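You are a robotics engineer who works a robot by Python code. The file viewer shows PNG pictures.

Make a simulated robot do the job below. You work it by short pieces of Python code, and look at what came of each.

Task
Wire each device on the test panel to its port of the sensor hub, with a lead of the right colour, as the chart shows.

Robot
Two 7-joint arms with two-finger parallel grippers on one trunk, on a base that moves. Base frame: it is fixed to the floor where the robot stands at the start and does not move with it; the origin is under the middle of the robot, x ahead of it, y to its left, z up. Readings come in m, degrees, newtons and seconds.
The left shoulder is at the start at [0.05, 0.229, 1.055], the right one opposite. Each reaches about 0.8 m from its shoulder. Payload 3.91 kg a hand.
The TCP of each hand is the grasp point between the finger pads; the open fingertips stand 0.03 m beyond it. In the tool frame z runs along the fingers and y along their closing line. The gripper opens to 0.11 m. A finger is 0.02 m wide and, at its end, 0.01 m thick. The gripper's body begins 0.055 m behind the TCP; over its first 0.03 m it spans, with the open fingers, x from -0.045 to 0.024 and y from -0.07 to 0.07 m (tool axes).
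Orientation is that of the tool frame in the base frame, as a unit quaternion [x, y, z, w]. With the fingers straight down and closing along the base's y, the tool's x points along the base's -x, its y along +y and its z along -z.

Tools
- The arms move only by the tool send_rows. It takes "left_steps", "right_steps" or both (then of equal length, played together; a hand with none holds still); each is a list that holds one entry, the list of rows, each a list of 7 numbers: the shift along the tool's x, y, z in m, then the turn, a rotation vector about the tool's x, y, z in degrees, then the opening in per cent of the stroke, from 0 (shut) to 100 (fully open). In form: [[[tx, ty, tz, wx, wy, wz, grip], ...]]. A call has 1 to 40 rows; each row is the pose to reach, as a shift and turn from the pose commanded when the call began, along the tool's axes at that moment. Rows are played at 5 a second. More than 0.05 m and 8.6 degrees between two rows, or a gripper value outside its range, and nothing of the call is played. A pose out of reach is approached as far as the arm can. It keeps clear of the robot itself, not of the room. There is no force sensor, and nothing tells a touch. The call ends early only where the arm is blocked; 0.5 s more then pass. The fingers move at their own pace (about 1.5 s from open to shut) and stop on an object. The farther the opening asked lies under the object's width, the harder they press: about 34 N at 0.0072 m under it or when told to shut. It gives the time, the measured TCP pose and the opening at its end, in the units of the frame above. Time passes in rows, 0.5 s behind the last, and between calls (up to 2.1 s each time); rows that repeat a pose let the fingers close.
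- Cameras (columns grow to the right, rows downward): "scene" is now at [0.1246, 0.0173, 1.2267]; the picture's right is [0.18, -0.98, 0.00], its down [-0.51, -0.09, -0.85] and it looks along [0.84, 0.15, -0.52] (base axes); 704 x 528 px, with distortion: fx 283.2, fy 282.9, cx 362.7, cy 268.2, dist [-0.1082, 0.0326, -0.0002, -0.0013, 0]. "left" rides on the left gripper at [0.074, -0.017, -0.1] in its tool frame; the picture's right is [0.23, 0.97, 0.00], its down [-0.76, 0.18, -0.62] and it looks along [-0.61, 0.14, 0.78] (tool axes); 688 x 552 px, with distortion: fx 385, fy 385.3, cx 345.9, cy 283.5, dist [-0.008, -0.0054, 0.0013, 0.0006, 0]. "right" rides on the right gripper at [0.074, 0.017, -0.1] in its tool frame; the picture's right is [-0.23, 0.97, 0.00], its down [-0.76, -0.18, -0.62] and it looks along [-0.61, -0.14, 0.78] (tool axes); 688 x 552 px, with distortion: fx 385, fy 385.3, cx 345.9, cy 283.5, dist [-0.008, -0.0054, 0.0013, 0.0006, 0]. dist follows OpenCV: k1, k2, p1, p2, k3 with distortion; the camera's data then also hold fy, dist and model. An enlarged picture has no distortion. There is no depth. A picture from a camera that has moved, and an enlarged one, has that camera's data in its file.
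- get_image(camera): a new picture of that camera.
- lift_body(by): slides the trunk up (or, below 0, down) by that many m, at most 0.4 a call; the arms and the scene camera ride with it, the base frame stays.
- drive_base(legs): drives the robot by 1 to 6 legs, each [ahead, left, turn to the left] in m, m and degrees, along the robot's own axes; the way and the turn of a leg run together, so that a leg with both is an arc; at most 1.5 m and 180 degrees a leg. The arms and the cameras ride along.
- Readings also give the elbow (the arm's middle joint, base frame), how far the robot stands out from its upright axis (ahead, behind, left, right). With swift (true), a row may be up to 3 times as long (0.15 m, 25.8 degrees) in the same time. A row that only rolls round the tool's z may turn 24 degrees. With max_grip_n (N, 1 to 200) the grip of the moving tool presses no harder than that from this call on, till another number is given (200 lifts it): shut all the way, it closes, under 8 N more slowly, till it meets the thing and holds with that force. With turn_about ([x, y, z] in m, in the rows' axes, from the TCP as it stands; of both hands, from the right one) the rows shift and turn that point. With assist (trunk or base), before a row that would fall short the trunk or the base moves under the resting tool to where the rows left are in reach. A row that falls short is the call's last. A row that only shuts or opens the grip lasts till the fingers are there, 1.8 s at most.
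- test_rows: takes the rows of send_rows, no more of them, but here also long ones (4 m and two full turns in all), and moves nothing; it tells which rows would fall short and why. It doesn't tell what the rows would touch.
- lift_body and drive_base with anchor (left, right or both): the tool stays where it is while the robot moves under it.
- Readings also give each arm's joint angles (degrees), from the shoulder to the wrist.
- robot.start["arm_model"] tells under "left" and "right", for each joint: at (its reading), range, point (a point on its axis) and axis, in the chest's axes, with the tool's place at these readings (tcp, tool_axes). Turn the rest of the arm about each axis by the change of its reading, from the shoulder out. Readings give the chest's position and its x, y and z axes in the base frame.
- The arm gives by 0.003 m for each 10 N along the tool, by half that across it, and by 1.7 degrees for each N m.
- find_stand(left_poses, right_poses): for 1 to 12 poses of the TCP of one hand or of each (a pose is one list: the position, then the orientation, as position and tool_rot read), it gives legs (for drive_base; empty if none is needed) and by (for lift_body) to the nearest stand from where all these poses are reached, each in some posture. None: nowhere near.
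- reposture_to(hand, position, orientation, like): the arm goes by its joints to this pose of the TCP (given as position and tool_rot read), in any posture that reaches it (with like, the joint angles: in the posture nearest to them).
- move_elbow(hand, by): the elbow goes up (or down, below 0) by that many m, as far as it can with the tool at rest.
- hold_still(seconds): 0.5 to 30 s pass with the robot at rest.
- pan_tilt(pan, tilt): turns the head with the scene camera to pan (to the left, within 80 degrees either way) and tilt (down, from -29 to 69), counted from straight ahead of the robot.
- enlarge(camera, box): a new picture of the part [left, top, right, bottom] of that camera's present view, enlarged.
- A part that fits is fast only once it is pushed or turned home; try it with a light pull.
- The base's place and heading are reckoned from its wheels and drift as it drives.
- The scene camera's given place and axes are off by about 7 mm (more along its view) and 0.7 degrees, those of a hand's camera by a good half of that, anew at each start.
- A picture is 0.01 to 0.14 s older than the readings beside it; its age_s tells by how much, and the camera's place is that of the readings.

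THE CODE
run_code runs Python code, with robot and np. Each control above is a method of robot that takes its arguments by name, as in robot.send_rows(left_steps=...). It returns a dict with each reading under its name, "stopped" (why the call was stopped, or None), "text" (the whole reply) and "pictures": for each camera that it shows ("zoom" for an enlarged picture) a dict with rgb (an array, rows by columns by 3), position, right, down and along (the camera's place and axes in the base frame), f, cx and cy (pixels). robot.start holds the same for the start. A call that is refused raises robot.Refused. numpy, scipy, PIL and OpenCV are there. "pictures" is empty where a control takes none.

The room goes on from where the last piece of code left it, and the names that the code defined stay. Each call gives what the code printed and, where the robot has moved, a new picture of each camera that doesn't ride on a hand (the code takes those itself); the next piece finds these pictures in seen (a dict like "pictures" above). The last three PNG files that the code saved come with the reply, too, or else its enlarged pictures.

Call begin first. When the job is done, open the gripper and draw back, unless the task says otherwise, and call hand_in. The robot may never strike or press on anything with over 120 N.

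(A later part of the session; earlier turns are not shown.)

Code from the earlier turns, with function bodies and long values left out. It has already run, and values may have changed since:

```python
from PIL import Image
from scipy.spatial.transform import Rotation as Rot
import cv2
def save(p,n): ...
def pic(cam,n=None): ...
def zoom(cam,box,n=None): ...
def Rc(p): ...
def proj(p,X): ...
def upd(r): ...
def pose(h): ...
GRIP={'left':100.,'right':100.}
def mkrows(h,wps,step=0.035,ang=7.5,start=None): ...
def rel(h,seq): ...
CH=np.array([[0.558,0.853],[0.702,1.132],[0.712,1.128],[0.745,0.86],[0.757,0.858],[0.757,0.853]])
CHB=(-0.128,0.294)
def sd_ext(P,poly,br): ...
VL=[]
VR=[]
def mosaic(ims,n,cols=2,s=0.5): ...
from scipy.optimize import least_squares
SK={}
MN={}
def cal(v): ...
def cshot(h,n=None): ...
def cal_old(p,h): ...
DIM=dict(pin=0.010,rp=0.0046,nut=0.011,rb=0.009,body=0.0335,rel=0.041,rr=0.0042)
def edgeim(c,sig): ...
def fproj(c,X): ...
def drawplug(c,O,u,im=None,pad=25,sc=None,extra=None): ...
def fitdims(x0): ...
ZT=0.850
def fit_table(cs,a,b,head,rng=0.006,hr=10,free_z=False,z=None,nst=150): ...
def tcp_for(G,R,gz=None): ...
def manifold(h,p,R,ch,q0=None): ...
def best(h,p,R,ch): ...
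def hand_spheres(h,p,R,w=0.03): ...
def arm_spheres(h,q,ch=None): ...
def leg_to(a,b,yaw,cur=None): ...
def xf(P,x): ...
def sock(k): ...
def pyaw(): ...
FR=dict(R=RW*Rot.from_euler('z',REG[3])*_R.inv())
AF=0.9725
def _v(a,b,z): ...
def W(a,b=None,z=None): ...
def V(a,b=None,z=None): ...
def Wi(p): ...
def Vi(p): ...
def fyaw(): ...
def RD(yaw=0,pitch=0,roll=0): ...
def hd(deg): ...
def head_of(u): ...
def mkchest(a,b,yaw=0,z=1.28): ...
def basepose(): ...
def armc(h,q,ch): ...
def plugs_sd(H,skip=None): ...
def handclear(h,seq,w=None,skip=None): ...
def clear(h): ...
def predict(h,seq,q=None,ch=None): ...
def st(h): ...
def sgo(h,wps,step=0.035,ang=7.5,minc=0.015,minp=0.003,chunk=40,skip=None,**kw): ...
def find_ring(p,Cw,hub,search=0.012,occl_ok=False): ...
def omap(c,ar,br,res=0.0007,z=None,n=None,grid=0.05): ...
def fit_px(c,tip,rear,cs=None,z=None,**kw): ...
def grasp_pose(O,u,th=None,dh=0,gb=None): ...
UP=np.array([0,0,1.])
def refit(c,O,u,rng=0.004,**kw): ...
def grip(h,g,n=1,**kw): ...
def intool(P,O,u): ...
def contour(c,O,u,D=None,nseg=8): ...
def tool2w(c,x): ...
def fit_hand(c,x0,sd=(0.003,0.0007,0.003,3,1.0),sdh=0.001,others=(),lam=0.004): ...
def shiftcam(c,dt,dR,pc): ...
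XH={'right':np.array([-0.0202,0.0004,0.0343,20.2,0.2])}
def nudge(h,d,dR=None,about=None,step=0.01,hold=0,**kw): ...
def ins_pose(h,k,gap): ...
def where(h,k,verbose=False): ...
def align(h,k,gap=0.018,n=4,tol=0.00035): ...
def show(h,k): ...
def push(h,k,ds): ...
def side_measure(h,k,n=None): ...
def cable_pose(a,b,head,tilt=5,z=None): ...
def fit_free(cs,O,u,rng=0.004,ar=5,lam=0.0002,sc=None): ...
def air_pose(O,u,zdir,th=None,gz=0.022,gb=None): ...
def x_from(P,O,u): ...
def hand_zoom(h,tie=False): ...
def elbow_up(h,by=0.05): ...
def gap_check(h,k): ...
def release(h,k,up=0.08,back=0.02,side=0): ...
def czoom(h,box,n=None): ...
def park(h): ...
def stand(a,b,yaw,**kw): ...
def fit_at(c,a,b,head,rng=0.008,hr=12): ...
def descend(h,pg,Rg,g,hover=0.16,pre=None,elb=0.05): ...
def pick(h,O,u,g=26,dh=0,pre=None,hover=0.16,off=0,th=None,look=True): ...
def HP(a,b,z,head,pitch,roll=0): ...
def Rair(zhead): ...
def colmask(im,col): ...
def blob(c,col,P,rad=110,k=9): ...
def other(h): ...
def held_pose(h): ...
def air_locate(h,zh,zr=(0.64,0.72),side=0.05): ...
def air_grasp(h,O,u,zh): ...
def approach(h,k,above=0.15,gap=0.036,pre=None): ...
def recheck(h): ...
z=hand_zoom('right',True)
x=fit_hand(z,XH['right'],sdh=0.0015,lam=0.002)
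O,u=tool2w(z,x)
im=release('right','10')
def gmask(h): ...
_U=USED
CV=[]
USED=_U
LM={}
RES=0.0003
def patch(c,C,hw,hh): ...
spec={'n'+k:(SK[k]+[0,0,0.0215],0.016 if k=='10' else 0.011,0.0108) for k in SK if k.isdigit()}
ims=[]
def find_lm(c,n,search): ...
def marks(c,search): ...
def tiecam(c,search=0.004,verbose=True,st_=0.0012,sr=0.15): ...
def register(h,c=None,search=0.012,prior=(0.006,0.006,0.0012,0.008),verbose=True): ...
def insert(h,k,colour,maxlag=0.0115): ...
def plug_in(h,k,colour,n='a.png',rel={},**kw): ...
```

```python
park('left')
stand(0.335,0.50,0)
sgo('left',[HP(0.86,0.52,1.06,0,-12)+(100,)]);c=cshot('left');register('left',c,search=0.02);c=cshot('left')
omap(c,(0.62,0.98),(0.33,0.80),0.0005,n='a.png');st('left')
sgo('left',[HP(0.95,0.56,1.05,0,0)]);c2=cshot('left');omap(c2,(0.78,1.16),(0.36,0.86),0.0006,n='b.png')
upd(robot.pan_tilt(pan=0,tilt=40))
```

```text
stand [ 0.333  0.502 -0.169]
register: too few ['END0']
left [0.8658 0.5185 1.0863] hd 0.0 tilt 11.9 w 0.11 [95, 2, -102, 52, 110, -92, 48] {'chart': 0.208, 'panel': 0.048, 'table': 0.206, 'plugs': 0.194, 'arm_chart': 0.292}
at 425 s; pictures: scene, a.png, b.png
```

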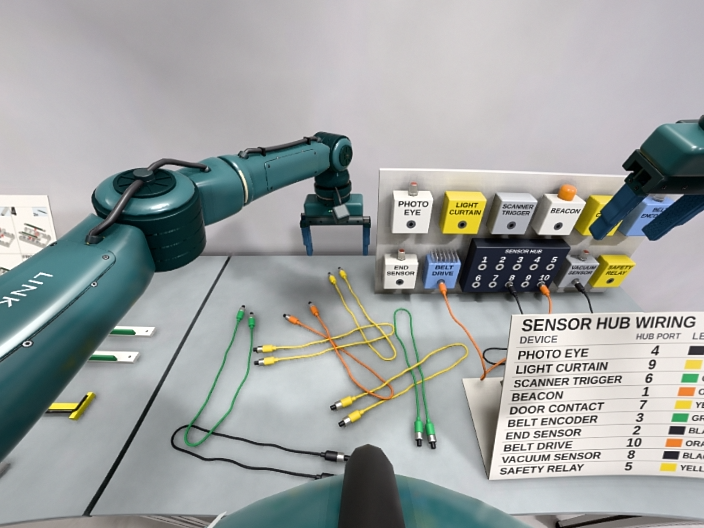

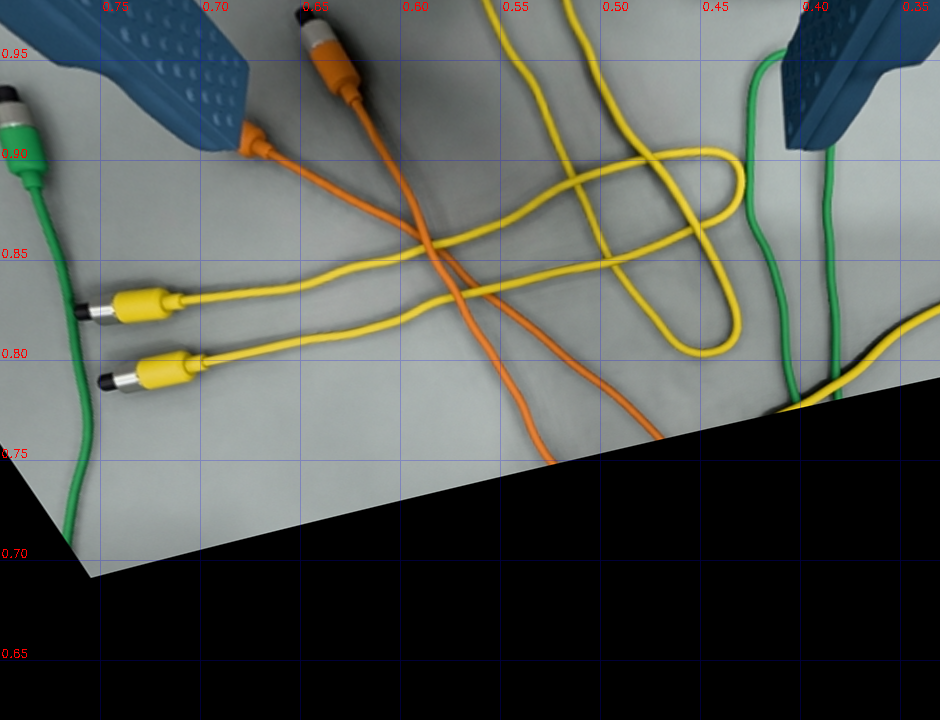

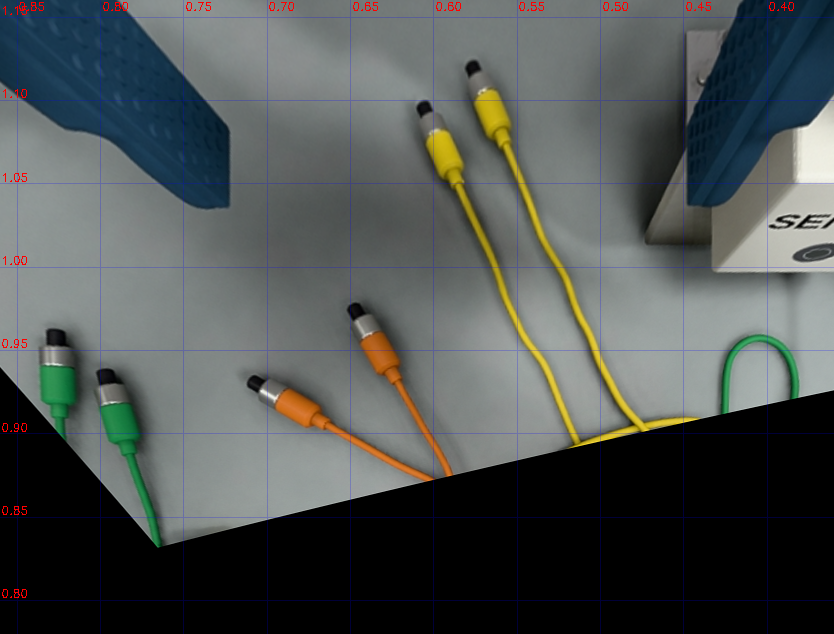

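```python
A_=fit_at(c,0.793,0.731,102)
ok=pick('left',*A_,pre=[HP(0.85,0.65,1.08,50,10)+(26,)]);st('left')
```

```text
plug face [0.791  0.7379 0.858 ] head 101.4 score 0.303
refit [0.7918 0.7402 0.858 ] head 101.9 score 0.323 moved [0.8 2.4 0. ]
width 0.0145 off target [ 1.4 -1.6 -0.3]
in hand [-20.54  -0.14  33.87] pitch 20.3 yaw 0.1 score 0.366
expected [-21.6   0.   33.7]
left [0.7973 0.7102 0.9234] hd 101.9 tilt 20.2 w 0.0145 [90, 27, -122, 87, 86, -77, 164] {'chart': 0.305, 'panel': 0.164, 'table': 0.043, 'plugs': 0.284, 'arm_chart': 0.331}
at 435 s; pictures: scene, a.png
```

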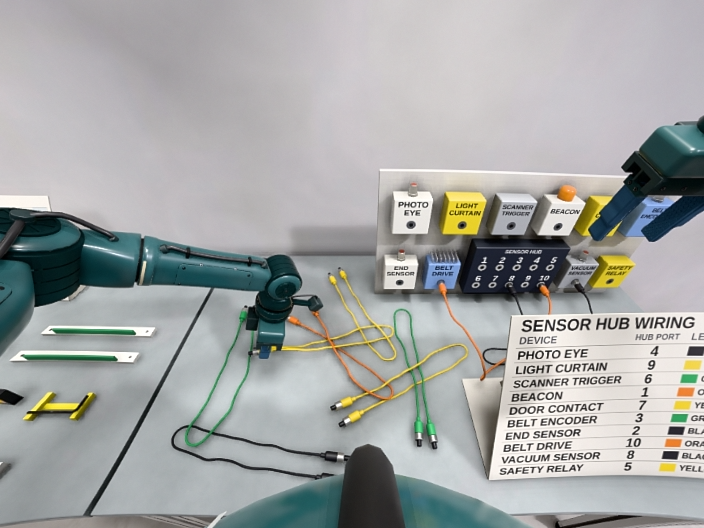

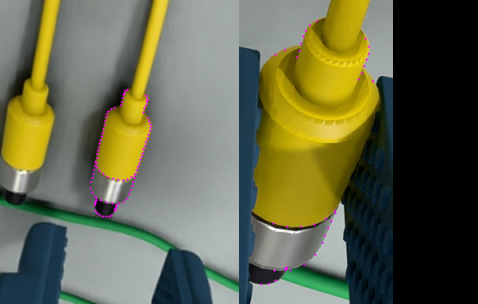

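```python
wps=[HP(0.78,0.85,0.94,95,20),HP(0.75,1.02,1.02,88,20)]
print(predict('left',mkrows('left',wps)))
ok=sgo('left',wps,step=0.018);st('left');upd(robot.pan_tilt(pan=15,tilt=38))
zoom('scene',[130,210,530,500],'a.png');
```

```text
(0.359, 0.0, [117, 76, -131, 100, 75, -82, 113])
left [0.7518 1.0112 1.0435] hd 88.0 tilt 20.1 w 0.0145 [103, 77, -115, 99, 72, -84, 112] {'chart': 0.582, 'panel': 0.45, 'table': 0.163, 'plugs': 0.607, 'arm_chart': 0.501}
at 441 s; pictures: scene, a.png
```

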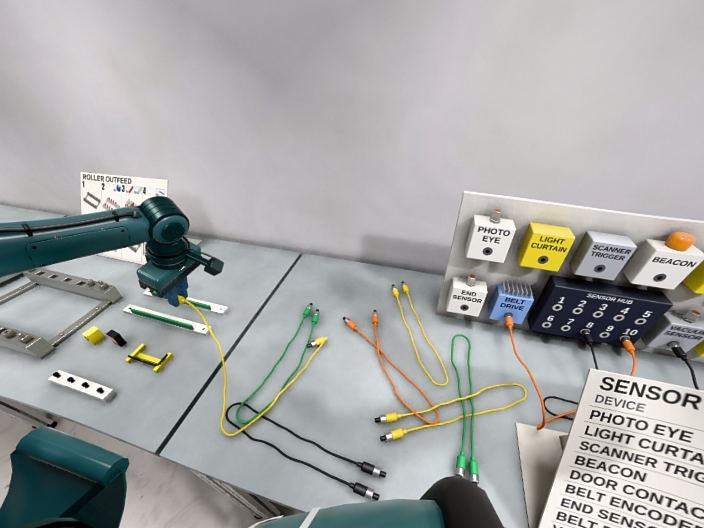

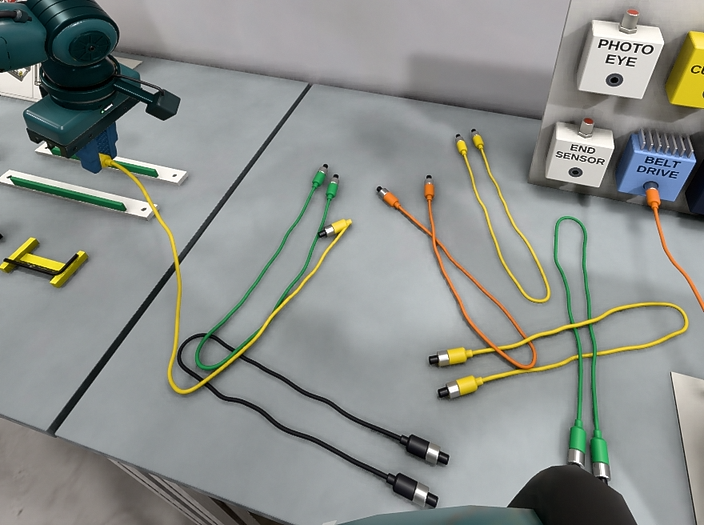

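```python
def right_to_air(zh=80,G=None):
    a0,b0,y0=basepose()
    G=held_pose('left')[0]*[1,1,0]+[0,0,1.23];g=Wi(G);Rl=Rair(zh)
    wps=[HP(g[0]-0.14,g[1]-0.34,1.27,-60,0)+(60,),HP(g[0]-0.08,g[1]-0.26,1.28,zh-180,-30),(tcp_for(G,Rl,0.16),Rl)]
    return sgo('right',wps)
def settle(h,col=None,t=20):
    upd(robot.hold_still(seconds=t))
    for rep in range(3):
        a=pic(h)['rgb'].astype(np.float32);d=0
        for i in range(2):
            upd(robot.hold_still(seconds=0.5));b=pic(h)['rgb'].astype(np.float32)
            D=np.abs(cv2.GaussianBlur(a/a.mean()-b/b.mean(),(0,0),1.5)).max(2)[:300];d=max(d,int((D>0.2).sum()))
        print('motion px',d)
        if d<40: return True
        upd(robot.hold_still(seconds=10))
    return False
wps=[HP(0.78,0.90,1.25,45,25),HP(0.82,0.77,1.46,5,60)]
ok=sgo('left',wps,step=0.03) and sgo('left',[HP(0.82,0.72,1.68,0,90),HP(0.80,0.61,1.875,-8,108)],step=0.018);st('left')
upd(robot.pan_tilt(pan=8,tilt=18))
ok=ok and right_to_air(85);st('right')
if ok: settle('right');AL=air_locate('right',85)
```

```text
left [0.7749 0.614  1.8674] hd -8.1 tilt 108.1 w 0.0145 [152, 11, -74, 44, 61, -58, 34] {'chart': 0.675, 'panel': 0.601, 'table': 0.883, 'plugs': 0.874, 'arm_chart': 0.503}
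right [0.7918 0.4609 1.2861] hd -94.8 tilt 69.7 w 0.0663 [103, 50, -93, 106, 149, -38, 127] {'chart': 0.169, 'panel': 0.162, 'table': 0.415, 'plugs': 0.353, 'arm_chart': 0.16}
motion px 0
free [0.7994 0.611  1.2236] [ 0.0084  0.0327 -0.9994] score 0.297
hang [   2.    -1.  -619.8]
free [0.7994 0.6109 1.224 ] [ 0.0049  0.0151 -0.9999] score 0.300
at 481 s; pictures: scene, a.png
```

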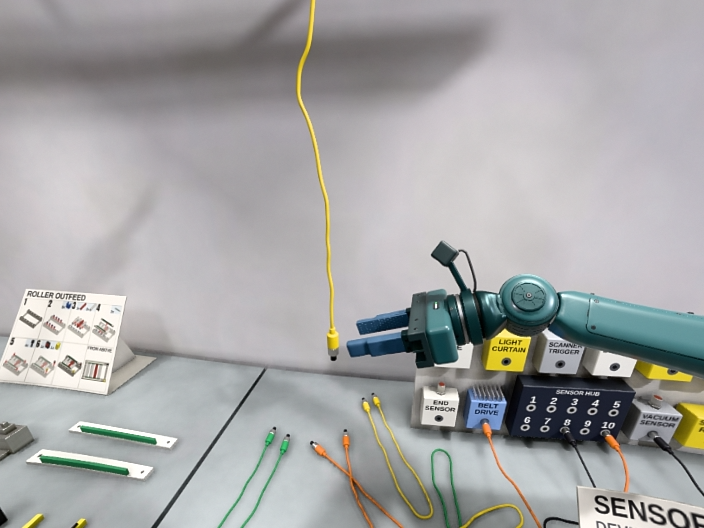

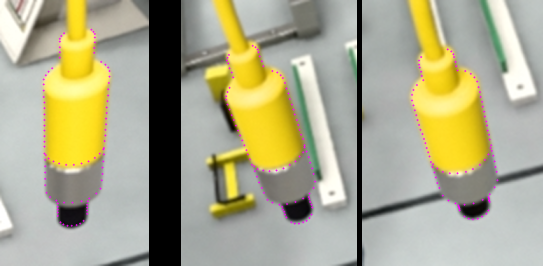

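```python
def to_carry():
    a0,b0,y0=basepose();g=Wi(held_pose('right')[0]);zh=head_of(pose('right')[1].apply([0,0,1]))
    ok=sgo('left',[HP(g[0]+0.01,g[1]+0.06,1.70,-5,90),HP(0.83,g[1]+0.14,1.52,0,60)],step=0.03)
    ok=ok and sgo('right',[HP(0.80,g[1]-0.07,1.26,zh-180,-35),HP(0.82,(g[1]+b0)/2-0.14,1.28,-55,0),HP(0.86,b0-0.15,1.30,0,20)])
    ok=ok and sgo('left',[HP(0.86,b0+0.15,1.30,0,20)]);return ok
ok=air_grasp('right',*AL) and to_carry()
if ok: stand(0.338,0.10,-2)
st('left');st('right');upd(robot.pan_tilt(pan=0,tilt=30))
```

```text
width 0.0145 expected [-19.5   0.   28.5] 20.0
in hand [-19.22   0.33  27.2 ] pitch 19.0 yaw -0.0 score 0.384
stand [ 0.334  0.103 -1.869]
left [0.859  0.2288 1.3271] hd -1.8 tilt 20.0 w 0.0145 [120, 33, -91, 87, 99, -95, 55] {'chart': 0.225, 'panel': 0.143, 'table': 0.447, 'plugs': 0.366, 'arm_chart': 0.243}
right [ 0.8501 -0.0716  1.3264] hd -1.9 tilt 20.3 w 0.0145 [129, 32, -104, 87, 106, -87, 52] {'chart': 0.219, 'panel': 0.15, 'table': 0.446, 'plugs': 0.361, 'arm_chart': 0.267}
at 500 s; pictures: scene, a.png
```

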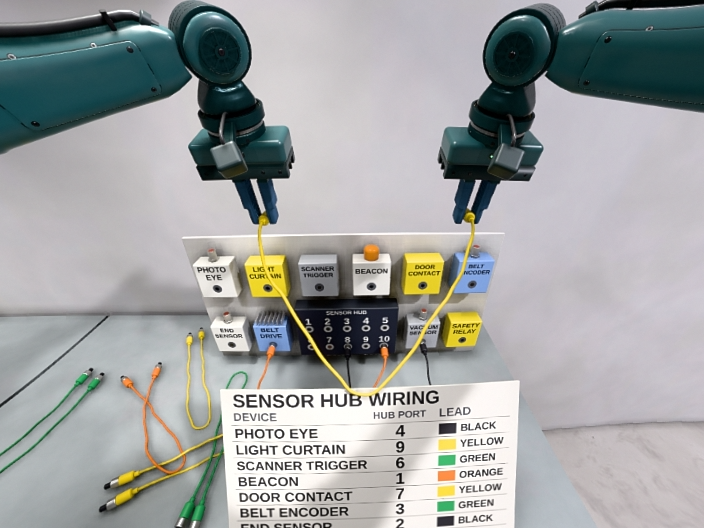

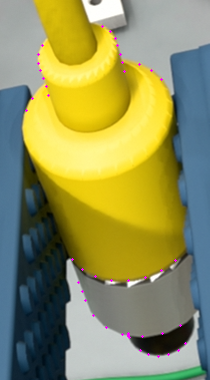

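```python
XH['right']=np.array([-0.0193,0.0003,0.0276,19.4,0])
def both(wl,wr,step=0.03,ang=7):
    sl,sr=mkrows('left',wl,step,ang),mkrows('right',wr,step,ang);n=max(len(sl),len(sr))
    for h,s in(('left',sl),('right',sr)):
        c=handclear(h,s);a=predict(h,s)
        if c['chart']<0.015 or c['panel']<0.003 or a[0]<0.015 or c['plugs']<0.001 or a[1]>0.004: print('REFUSED',h,c,a);return False
    sl+=[sl[-1]]*(n-len(sl));sr+=[sr[-1]]*(n-len(sr))
    for i in range(0,n,40):
        r=upd(robot.send_rows(left_steps=[rel('left',sl[i:i+40])],right_steps=[rel('right',sr[i:i+40])]))
        GRIP['left'],GRIP['right']=sl[min(i+39,n-1)][2],sr[min(i+39,n-1)][2]
        if r['stopped'] or 'short' in r['text']: print('!!',r['stopped'],[l for l in r['text'].split('\n') if 'short' in l]);return False
    return True
ok=both([HP(0.90,0.22,1.32,0,55),HP(0.91,0.20,1.22,0,50)],[HP(0.90,-0.06,1.32,0,55),HP(0.91,-0.06,1.22,0,50)],step=0.02,ang=5)
st('left');st('right')
```

```text
left [0.8876 0.1993 1.2376] hd 0.0 tilt 50.1 w 0.0145 [112, 36, -101, 111, 58, -76, 83] {'chart': 0.102, 'panel': 0.071, 'table': 0.363, 'plugs': 0.287, 'arm_chart': 0.191}
right [ 0.8893 -0.0581  1.2358] hd 0.2 tilt 49.8 w 0.0145 [122, 38, -113, 110, 62, -63, 80] {'chart': 0.101, 'panel': 0.068, 'table': 0.361, 'plugs': 0.269, 'arm_chart': 0.195}
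at 503 s; pictures: scene
```

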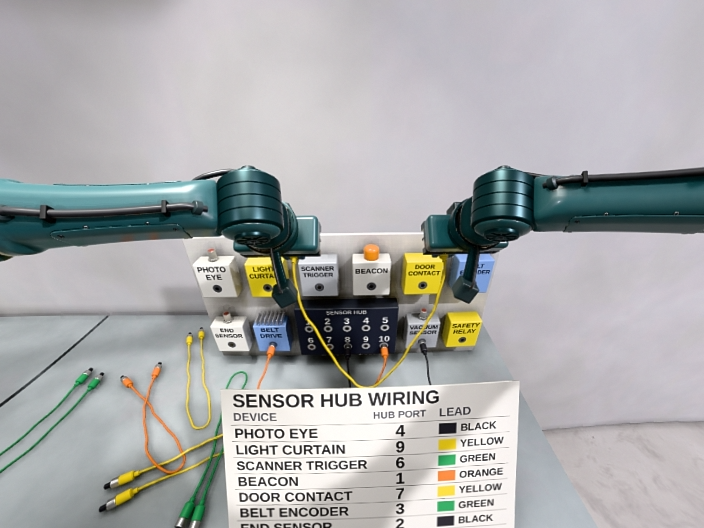

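```python
zoom('scene',[290,320,440,430],'a.png');c=cshot('left','b.png')
```

```text
at 505 s; pictures: a.png, b.png
```

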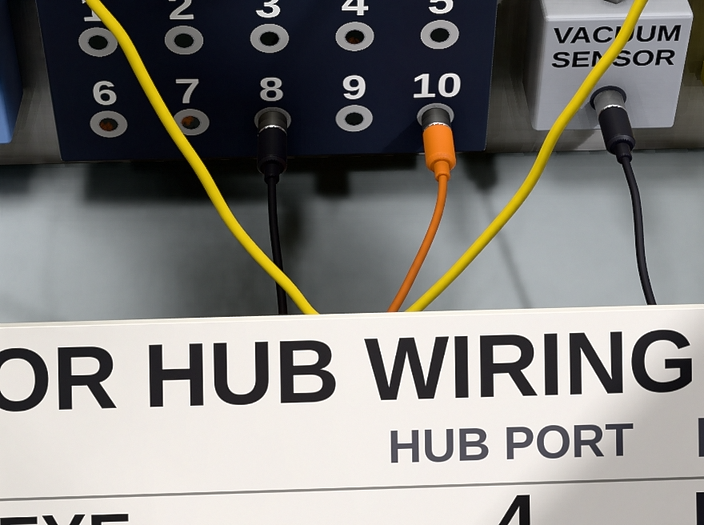

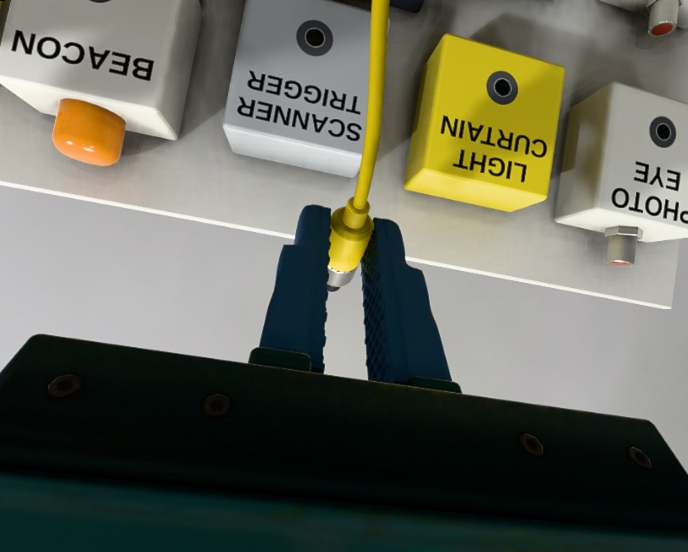

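```python
register('left',c,search=0.02);c=cshot('left');register('left',c);c=cshot('left');c=shiftcam(c,*tiecam(c))
for i,db in enumerate((0.008,)):
    C=SK['EYE']+[0,0,0.032];LM['EYE0']=(C,0.018,0.009,patch(c,C,0.018,0.009)[0])
ok=both([HP(0.91,0.18,1.14,0,20)],[HP(0.91,-0.08,1.14,0,20)],step=0.02,ang=5)
ok=ok and plug_in('left','7','yellow')
```

```text
reg 9 [ 0.7 -8.   0.3] yaw -0.29 rms 0.11
reg 9 [0.  0.  0.3] yaw -0.00 rms 0.10
tie SCAN CURT EYE BEACON0 BEACON1 SCAN0 SCAN1 CURT0 CURT1 [-0.01  0.05 -0.25] rms 0.10
reg 22 [ 1.5  1.3 -0.3] yaw 0.08 rms 0.06
left [0.9052 0.1708 0.9495] hd 0.4 tilt 20.2 w 0.0145 [94, 15, -125, 79, 79, -50, 76] {'chart': 0.043, 'panel': 0.045, 'table': 0.069, 'plugs': 0.024, 'arm_chart': 0.051}
in hand [-20.71  -0.28  33.89] pitch 20.0 yaw -0.2 score 0.308
   change [-0.2 -0.1  0. ] [-0.3 -0.3]
tie 9 n8 n9 [ 1.23 -0.42  0.2 ] rms 0.03
  face [-35.43   1.59  -0.5 ] tip [-23.83   1.7   -0.52] axis deg [ 0.52 -0.12]
  face [-18.07  -0.18   0.24] tip [-6.47 -0.2   0.21] axis deg [-0.11 -0.15]
-14.0:(-14.5 -0.2 -0.1) -10.5:(-10.6 0.1 0.2) -7.5:(-8.7 0.0 0.2) -5.0:(-6.8 0.0 0.2) -2.5:(-5.8 0.0 0.3) -0.0:(-5.6 0.1 0.4) 2.5:(-1.3 0.0 0.3) 5.0:(-0.8 0.0 0.3) 7.5:(-0.8 -0.0 0.3) -0.8:(-0.8 -0.0 0.2) -3.8:(-0.9 0.0 0.2) -0.8:(-0.9 0.0 0.2)
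seated -0.83 holds
gap at 7 0.00 mm score 0.40
at 523 s; pictures: scene, a.png
```

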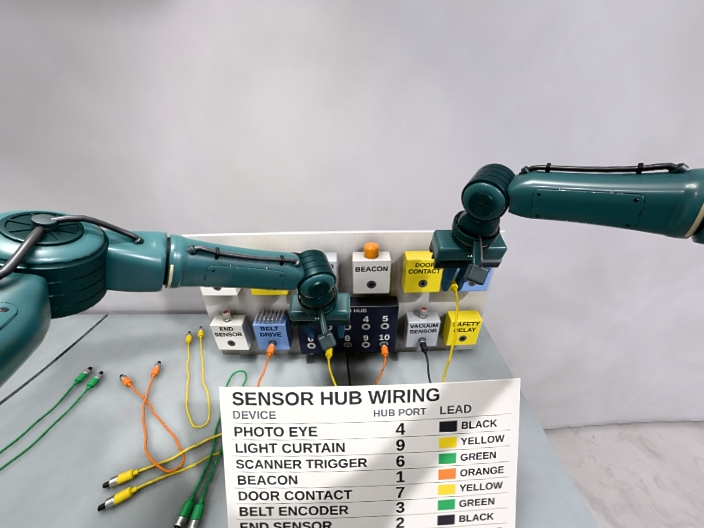

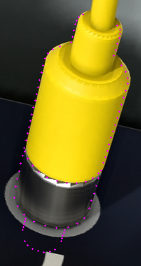

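```python
park('left')
ok=plug_in('right','DOOR','yellow',rel=dict(up=0.07,back=0.03))
```

```text
reg 24 [-1.  -0.8  0.8] yaw -0.22 rms 0.31
right [ 0.9099 -0.043   1.1253] hd -0.4 tilt 19.4 w 0.0145 [109, 27, -113, 86, 92, -67, 57] {'chart': 0.09, 'panel': 0.043, 'table': 0.245, 'plugs': 0.153, 'arm_chart': 0.162}
in hand [-19.28   0.32  27.47] pitch 19.4 yaw -0.1 score 0.344
   change [ 0.   0.  -0.1] [ 0.  -0.1]
tie 3 4 5 9 BEACON RELAY ENC n3 n4 n5 n7 n8 n9 n10 h2 RELAY0 RELAY1 [-0.87  0.54 -0.28] rms 0.05
  face [-36.75   0.69   0.55] tip [-25.15   0.58   0.55] axis deg [-0.53 -0.  ]
  face [-19.31   0.29  -0.68] tip [-7.71  0.28 -0.78] axis deg [-0.06 -0.49]
  face [-16.91   0.17  -0.03] tip [-5.31  0.15 -0.01] axis deg [-0.08  0.08]
-14.0:(-13.8 -0.1 -0.4) -10.5:(-10.7 0.1 0.2) -7.5:(-8.8 0.2 -0.1) -5.0:(-6.6 0.2 -0.1) -2.5:(-5.6 0.1 -0.1) -0.0:(-4.9 0.2 -0.0) 2.5:(-1.2 0.1 -0.1) 5.0:(-0.1 0.1 -0.1) 7.5:(-0.0 0.1 -0.1) -0.0:(-0.0 0.1 -0.1) -3.0:(-0.0 0.1 -0.2) -0.0:(-0.0 0.1 -0.2)
seated -0.03 holds
gap at DOOR 0.00 mm score 0.34
at 542 s; pictures: scene, a.png
```

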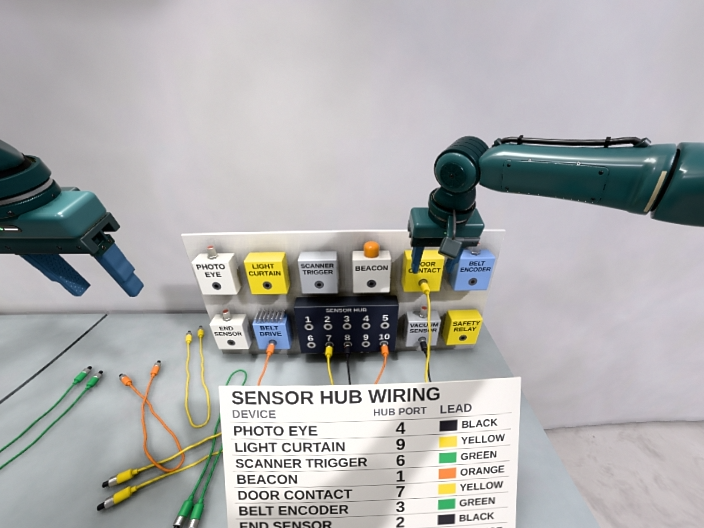

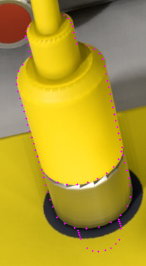

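```python
sgo('right',[HP(0.89,-0.03,1.27,0,-15)+(100,)]);c=cshot('right');omap(c,(0.68,1.0),(-0.3,0.36),0.0008,n='a.png')
sgo('right',[HP(0.84,-0.24,1.25,10,-10),HP(0.83,-0.25,1.06,20,-15)]);st('right');c2=cshot('right');omap(c2,(0.68,0.92),(-0.32,0.0),0.0005,n='b.png');
```

```text
!! None ['right hand out of reach, approached as far as the arm can: row 5 (row 5: joint 6 at its end (1 is at the shoulder); short by 0.006 m and 2.0 degrees)']
right [ 0.8979 -0.0288  1.2909] hd 0.1 tilt 13.0 w 0.1097 [115, 0, -114, 24, 127, -116, 22] {'chart': 0.219, 'panel': 0.102, 'table': 0.41, 'plugs': 0.157, 'arm_chart': 0.195}
right [ 0.8371 -0.2504  1.0852] hd 20.1 tilt 15.2 w 0.1097 [109, 41, -124, 73, 111, -90, 3] {'chart': 0.105, 'panel': 0.064, 'table': 0.205, 'plugs': 0.158, 'arm_chart': 0.186}
at 546 s; pictures: scene, a.png, b.png
```

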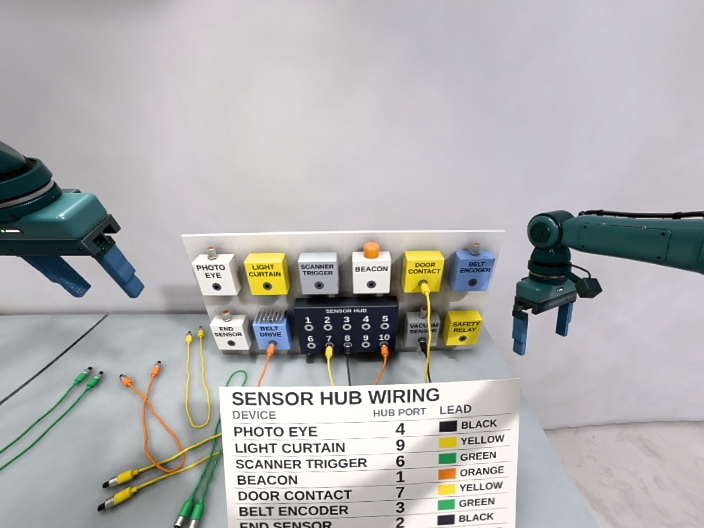

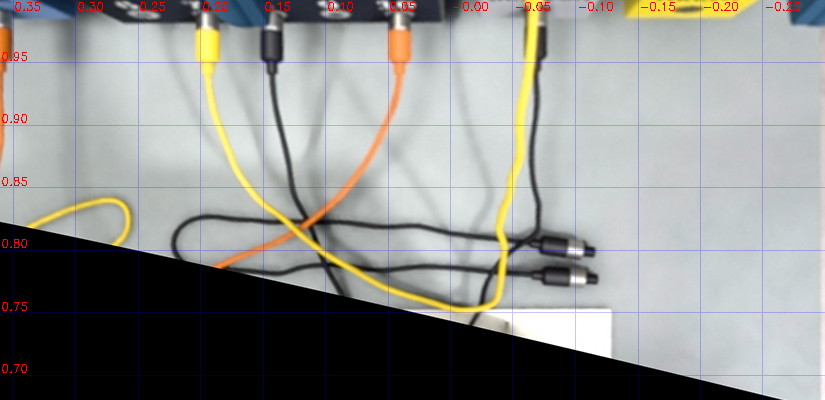

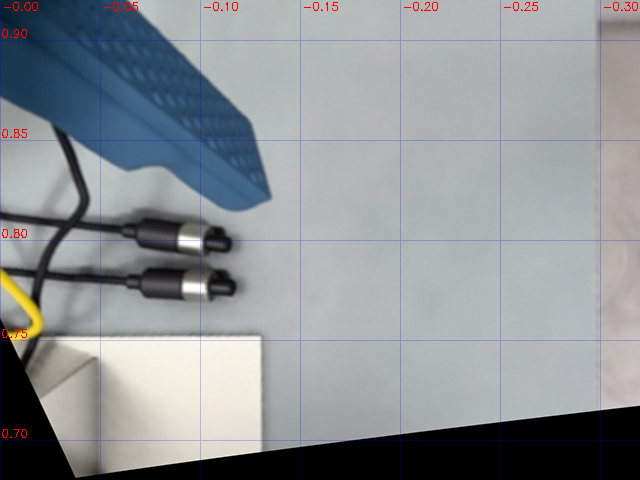

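```python
_sd_ext=sd_ext
BOARD=np.array([[0.558,0.85],[0.702,1.132],[0.712,1.128],[0.572,0.85]]);FOOT=np.array([[0.56,0.85],[0.56,0.858],[0.757,0.858],[0.757,0.85]])
def sd_ext(P,poly,br):
    if poly is CH: return np.minimum(np.minimum(_sd_ext(P,BOARD,CHB),_sd_ext(P,FOOT,CHB)),_sd_ext(P,CH,(-0.055,0.235)))
    return _sd_ext(P,poly,br)
sgo('right',[HP(0.80,-0.27,1.22,10,10)])
stand(0.325,-0.02,8)
sgo('right',[HP(0.86,-0.20,1.16,30,5)]);register('right',search=0.02)
sgo('right',[HP(0.81,-0.17,1.0,80,8)]);st('right');c=cshot('right','b.png')
A_=fit_at(c,0.802,-0.09,-95);B_=fit_at(c,0.778,-0.092,-94)
mosaic([drawplug(c,*A_),drawplug(c,*B_)],'a.png',2,0.8)
R=RD(head_of(A_[1])+180,10);pg=tcp_for(np.r_[(A_[0]+A_[1]*0.0135)[:2],ZT+0.0028],R,0.03)
print(handclear('right',[(pg,R,13)]),predict('right',mkrows('right',[(pg,R)])))
```

```text
stand [ 0.322 -0.017  8.17 ]
reg 4 [-0.8 -2.5 -0.1] yaw 0.01 rms 0.04
right [ 0.8096 -0.174   1.0253] hd 80.2 tilt 7.8 w 0.1097 [103, 51, -118, 104, 97, -64, -22] {'chart': 0.052, 'panel': 0.086, 'table': 0.145, 'plugs': 0.128, 'arm_chart': 0.109}
plug face [ 0.7995 -0.1035  0.858 ] head -98.1 score 0.298
plug face [ 0.7769 -0.1055  0.858 ] head -93.9 score 0.298
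{'chart': 0.023, 'panel': 0.114, 'table': 0.002, 'plugs': 0.089} (0.056, 0.0, [86, 38, -122, 94, 86, -46, -16])
at 555 s; pictures: scene, b.png, a.png
```

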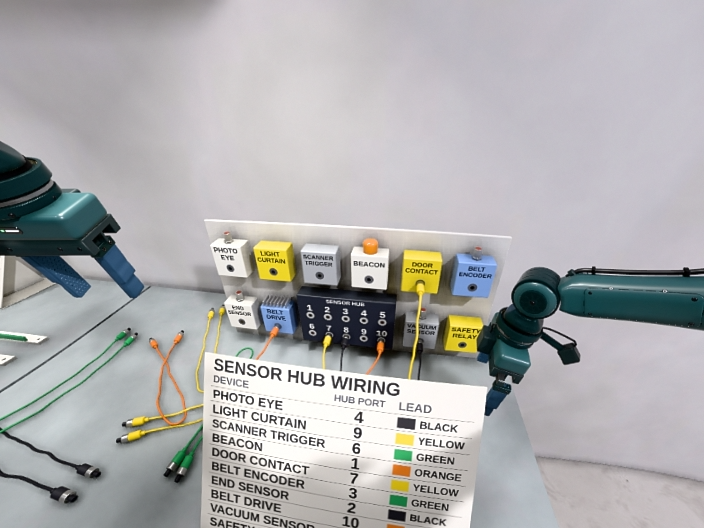

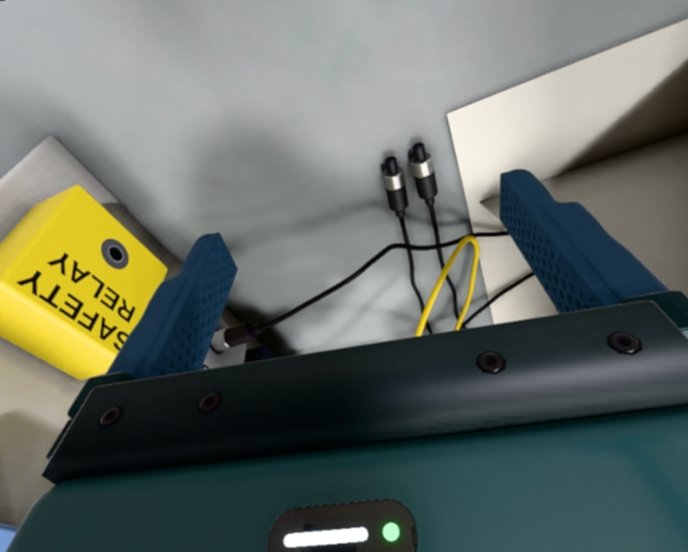

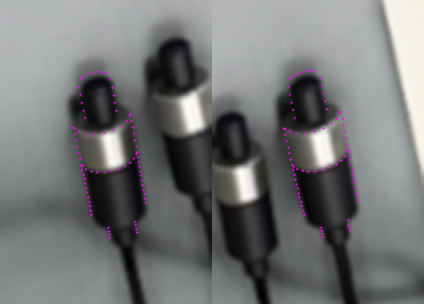

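```python
hd0=head_of(A_[1])+180;R=RD(hd0,10);pg=tcp_for(np.r_[(A_[0]+A_[1]*0.0145)[:2],ZT+0.0028],R,0.03)+V(0.0008,0,0)
ok=sgo('right',[(pg+UP*0.08,R,12),(pg+UP*0.022,R)],step=0.025) and sgo('right',[(pg,R)],step=0.006)
c=czoom('right',[270,130,430,290],'b.png');w=grip('right',0,2);print(w)
if ok and 0.006<w<0.01:
    ok=sgo('right',[cable_pose(0.81,-0.16,85,10,z=0.856),cable_pose(0.855,-0.255,108,10,z=0.856),cable_pose(0.855,-0.255,108,10,z=0.853)],step=0.012)
    print(grip('right',16));p,R=pose('right');sgo('right',[(p+UP*0.04,R),HP(0.84,-0.24,1.0,60,5)+(60,),HP(0.86,-0.22,1.03,0,-8)])
    c=cshot('right');omap(c,(0.70,0.98),(-0.33,0.02),0.0006,n='a.png');st('right')
```

```text
0.0075
0.0176
right [ 0.8626 -0.2223  1.0569] hd 0.4 tilt 7.9 w 0.0656 [107, 43, -122, 83, 111, -78, 40] {'chart': 0.103, 'panel': 0.05, 'table': 0.176, 'plugs': 0.121, 'arm_chart': 0.189}
at 566 s; pictures: scene, b.png, a.png
```

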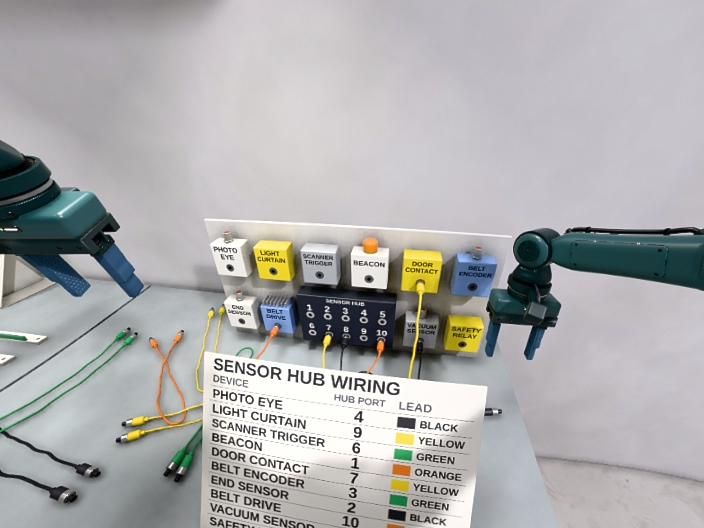

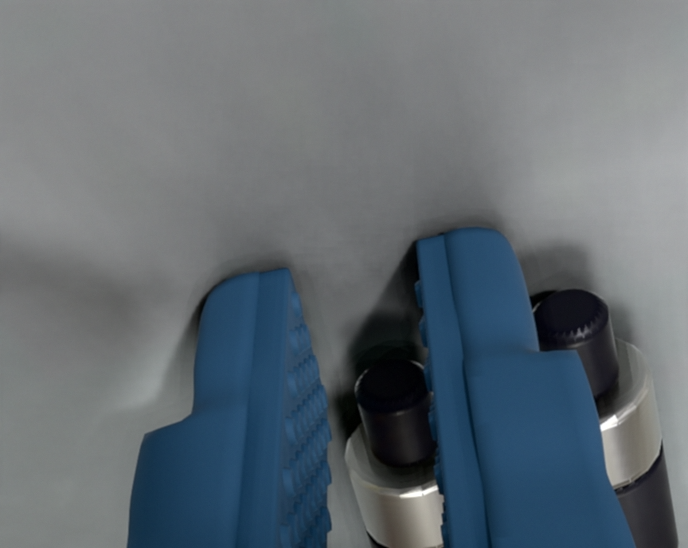

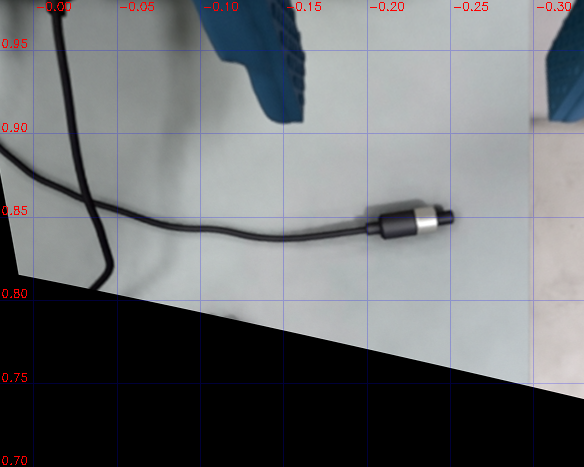

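```python
A_=fit_at(c,0.848,-0.229,-82)
ok=pick('right',*A_,pre=[HP(0.85,-0.24,1.05,-40,10)+(26,)]);st('right')
if ok:
    wps=[HP(0.84,-0.36,0.95,-85,20),HP(0.81,-0.48,1.05,-85,20)]
    print(predict('right',mkrows('right',wps)));ok=sgo('right',wps,step=0.015);st('right')
    upd(robot.pan_tilt(pan=-25,tilt=35));save(cshot('right'),'b.png')
```

```text
plug face [ 0.8485 -0.2408  0.858 ] head -82.2 score 0.308
refit [ 0.8488 -0.2414  0.858 ] head -81.8 score 0.285 moved [ 0.3 -0.5  0. ]
width 0.015 off target [ 0.8 -1.3  1.8]
in hand [-18.77   0.46  34.29] pitch 20.9 yaw -0.1 score 0.394
expected [-19.7   0.   34.1]
right [ 0.8426 -0.2083  0.9212] hd -81.9 tilt 19.9 w 0.015 [88, 35, -120, 87, 78, -76, 147] {'chart': 0.073, 'panel': 0.07, 'table': 0.041, 'plugs': 0.082, 'arm_chart': 0.071}
(0.087, 0.0, [114, 78, -121, 97, 75, -89, 113])
right [ 0.8097 -0.4711  1.0741] hd -84.8 tilt 20.0 w 0.015 [109, 78, -116, 97, 74, -90, 112] {'chart': 0.23, 'panel': 0.176, 'table': 0.194, 'plugs': 0.305, 'arm_chart': 0.283}
at 582 s; pictures: scene, a.png, b.png
```

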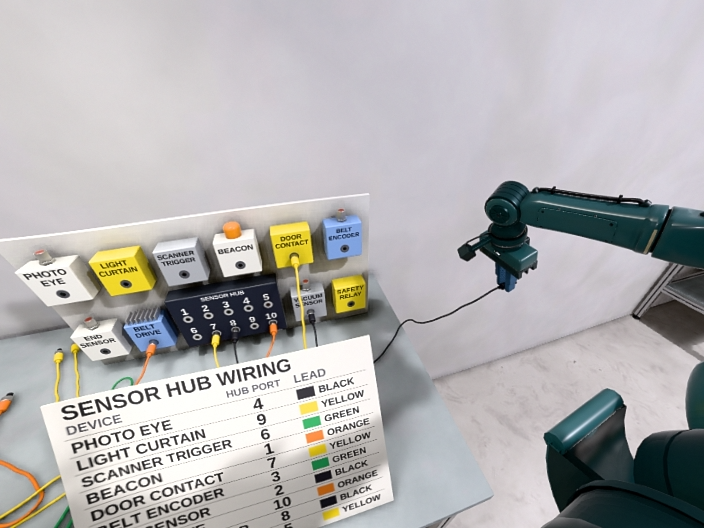

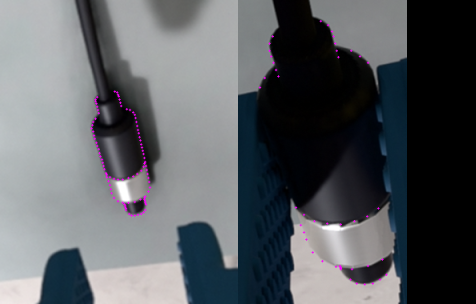

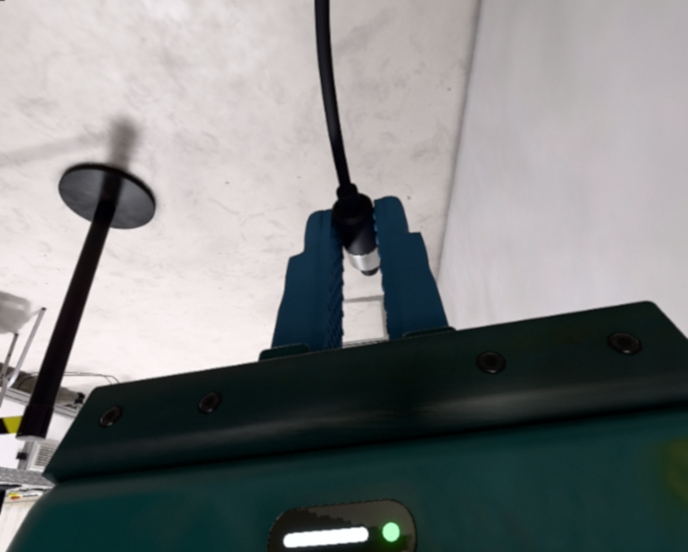

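```python
ok=sgo('left',[HP(0.76,0.10,1.28,-40,10)+(100,),HP(0.80,0.0,1.25,-80,0)]);st('left')
c=cshot('left','b.png');omap(c,(0.66,0.98),(-0.36,0.2),0.0007,n='a.png');
```

```text
left [ 0.8004 -0.0007  1.2768] hd -80.3 tilt 0.2 w 0.1098 [117, -1, -95, 61, 116, -99, -26] {'chart': 0.121, 'panel': 0.127, 'table': 0.397, 'plugs': 0.157, 'arm_chart': 0.231}
at 586 s; pictures: scene, b.png, a.png
```

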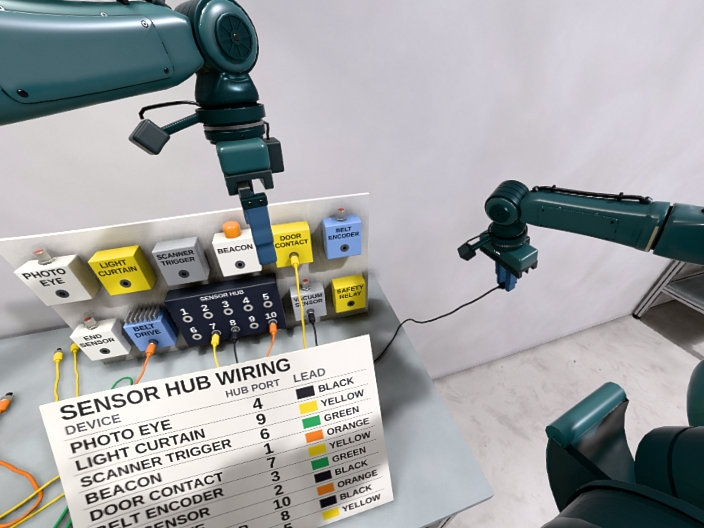

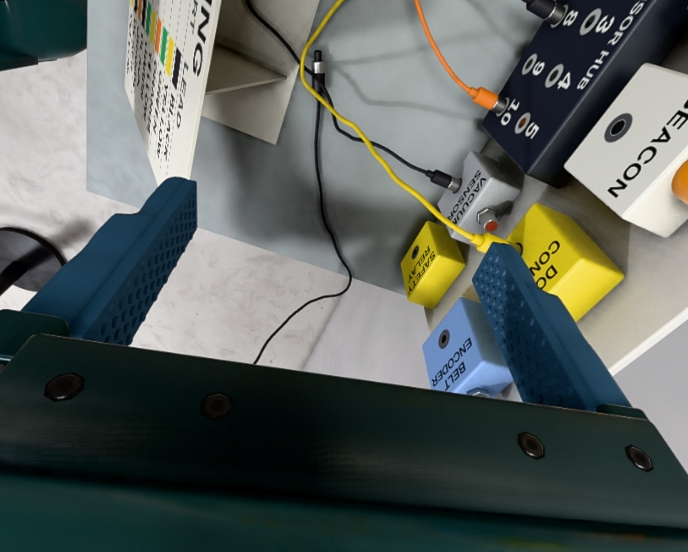

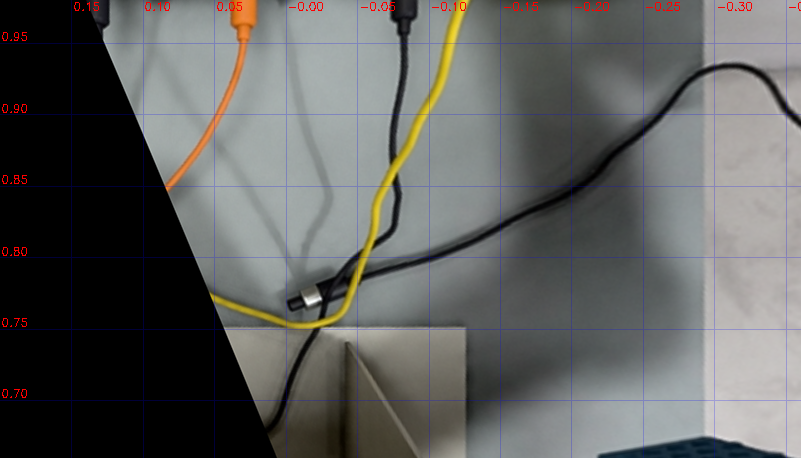

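```python
ok=sgo('right',[HP(0.82,-0.63,1.04,-85,20)],step=0.01);c=cshot('left');omap(c,(0.66,0.98),(-0.36,0.2),0.0009,n='a.png');st('right')
```

```text
right [ 0.8217 -0.6204  1.0646] hd -85.2 tilt 20.0 w 0.015 [108, 80, -118, 71, 76, -80, 86] {'chart': 0.373, 'panel': 0.286, 'table': 0.184, 'plugs': 0.444, 'arm_chart': 0.286}
at 589 s; pictures: scene, a.png
```

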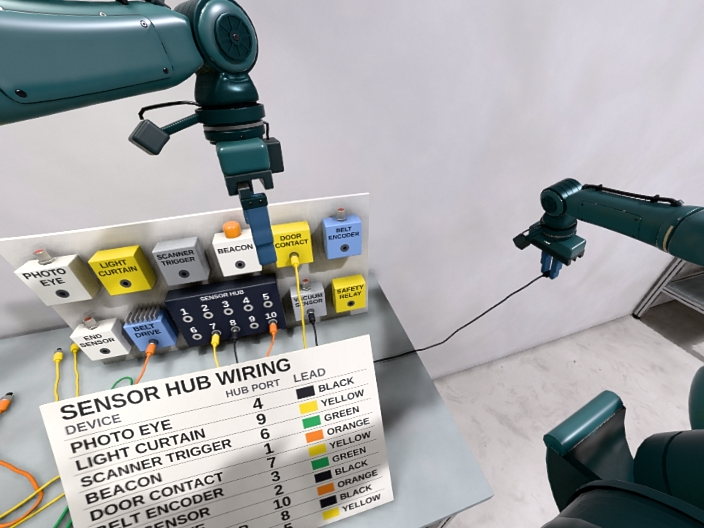

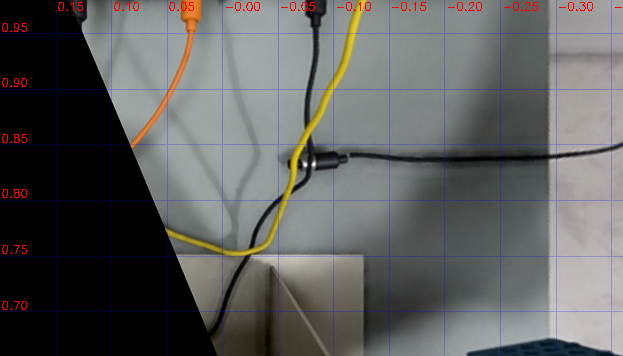

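```python
ok=sgo('left',[HP(0.72,0.22,1.28,-20,10)+(60,)])
wps=[HP(0.82,-0.68,1.12,-75,20),HP(0.82,-0.58,1.30,-55,35),HP(0.82,-0.43,1.42,-25,55),HP(0.82,-0.27,1.50,0,70)]
print(predict('right',mkrows('right',wps)))
ok=ok and sgo('right',wps,step=0.02) and sgo('right',[HP(0.82,-0.23,1.68,5,90),HP(0.80,-0.16,1.875,10,108)],step=0.018);st('right')
upd(robot.pan_tilt(pan=-18,tilt=18))
def to_air(h,zh):
    s=1 if h=='right' else -1
    G=held_pose(other(h))[0]*[1,1,0]+[0,0,1.23];g=Wi(G);Rl=Rair(zh)
    wps=[HP(g[0]-0.12,g[1]-0.34*s,1.27,-60*s,0)+(60,),HP(g[0]-0.06,g[1]-0.26*s,1.28,zh-180*s,-30),(tcp_for(G,Rl,0.16),Rl)]
    return sgo(h,wps)
ok=ok and to_air('left',-82);st('left')
if ok: settle('left');AL=air_locate('left',-82)
```

```text
(0.284, 0.0, [144, 65, -88, 113, 74, -88, 52])
right [ 0.7734 -0.1665  1.8686] hd 10.0 tilt 108.0 w 0.015 [157, 23, -82, 49, 66, -59, 30] {'chart': 0.603, 'panel': 0.588, 'table': 0.884, 'plugs': 0.675, 'arm_chart': 0.285}
left [ 0.7808 -0.013   1.2824] hd 97.9 tilt 70.0 w 0.0661 [100, 33, -89, 99, 141, -34, 134] {'chart': 0.138, 'panel': 0.169, 'table': 0.411, 'plugs': 0.186, 'arm_chart': 0.16}
motion px 0
free [ 0.8008 -0.1668  1.2174] [ 0.043  -0.0288 -0.9987] score 0.437
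hang [   1.    -3.9 -624.1]
free [ 0.8007 -0.1677  1.2171] [ 0.0411 -0.0406 -0.9983] score 0.413
at 636 s; pictures: scene, a.png
```

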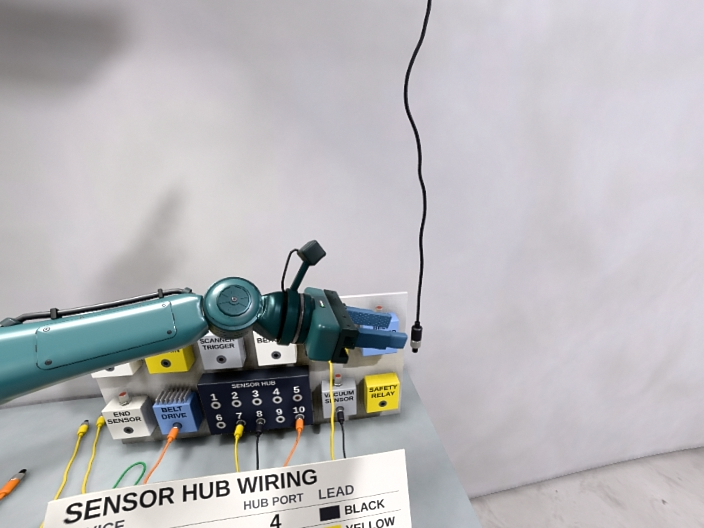

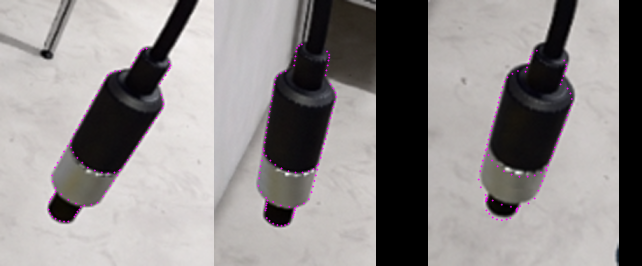

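```python
def air_grasp(h,O,u,zh,th=None):
    pg,Rg=air_pose(O,u,hd(zh),th=th)
    if not sgo(h,[(pg,Rg)],step=0.008): return False
    w=grip(h,0,2);P=pose(h);x0=x_from(((P[0]+pg)/2,Rg),O,u);print('width',w,'expected',(x0[:3]*1000).round(1),x0[3].round(1))
    if not 0.0135<w<0.017: return False
    z=hand_zoom(h);x=fit_hand(z,x0,sdh=0.0015,lam=0.002)
    v=x[:3]-MN[h][0];v/=np.linalg.norm(v);XH[h]=x.copy();XH[h][:3]-=0.55*((x-x0)[:3]@v)*v;XH[h][3]=(x[3]+x0[3])/2
    Image.fromarray(cv2.resize(drawplug(z,*tool2w(z,x)),None,fx=0.7,fy=0.7)).save('a.png');return True
def to_carry(h):
    o=other(h);s=1 if h=='right' else -1
    a0,b0,y0=basepose();g=Wi(held_pose(h)[0]);zh=head_of(pose(h)[1].apply([0,0,1]))
    ok=sgo(o,[HP(g[0]+0.01,g[1]+0.06*s,1.72,-5*s,90),HP(0.83,g[1]+0.14*s,1.58,0,65)],step=0.03)
    ok=ok and sgo(h,[HP(0.80,g[1]-0.07*s,1.26,zh-180*s,-35),HP(0.82,(g[1]+b0)/2-0.14*s,1.30,-55*s,0),HP(0.85,b0-0.15*s,1.34,0,25),HP(0.87,b0-0.14*s,1.44,0,50)])
    return ok and sgo(o,[HP(0.87,b0+0.14*s,1.44,0,50)])
ok=air_grasp('left',*AL) and to_carry('left')
for cb in [(0.338,0.27,0),(0.335,0.24,4)]: print(cb,[best(h,*ins_pose(h,k,0.03),mkchest(*cb)) for h,k in(('left','END'),('right','2'))])
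if ok: stand(0.338,0.28,2)
st('left');st('right');upd(robot.pan_tilt(pan=0,tilt=25))
```

```text
width 0.0145 expected [-20.2   0.   29.9] 20.0
in hand [-18.48  -0.06  30.52] pitch 18.1 yaw -0.1 score 0.439
(0.338, 0.27, 0) [(0.148, 0.148, [86, 27, -110, 80, 72, -57, 62]), (0.103, 0.073, [113, 7, -146, 83, 104, -35, 68])]
(0.335, 0.24, 4) [(0.148, 0.148, [90, 23, -117, 75, 79, -52, 56]), (0.104, 0.076, [113, 9, -146, 84, 101, -37, 73])]
stand [0.335 0.281 1.863]
left [0.875  0.3664 1.4565] hd -6.6 tilt 49.9 w 0.0145 [139, 23, -101, 82, 95, -73, 53] {'chart': 0.32, 'panel': 0.228, 'table': 0.581, 'plugs': 0.492, 'arm_chart': 0.355}
right [0.8448 0.0857 1.4559] hd -6.5 tilt 49.7 w 0.015 [135, 43, -90, 96, 83, -92, 60] {'chart': 0.312, 'panel': 0.243, 'table': 0.581, 'plugs': 0.345, 'arm_chart': 0.255}
at 657 s; pictures: scene, a.png
```

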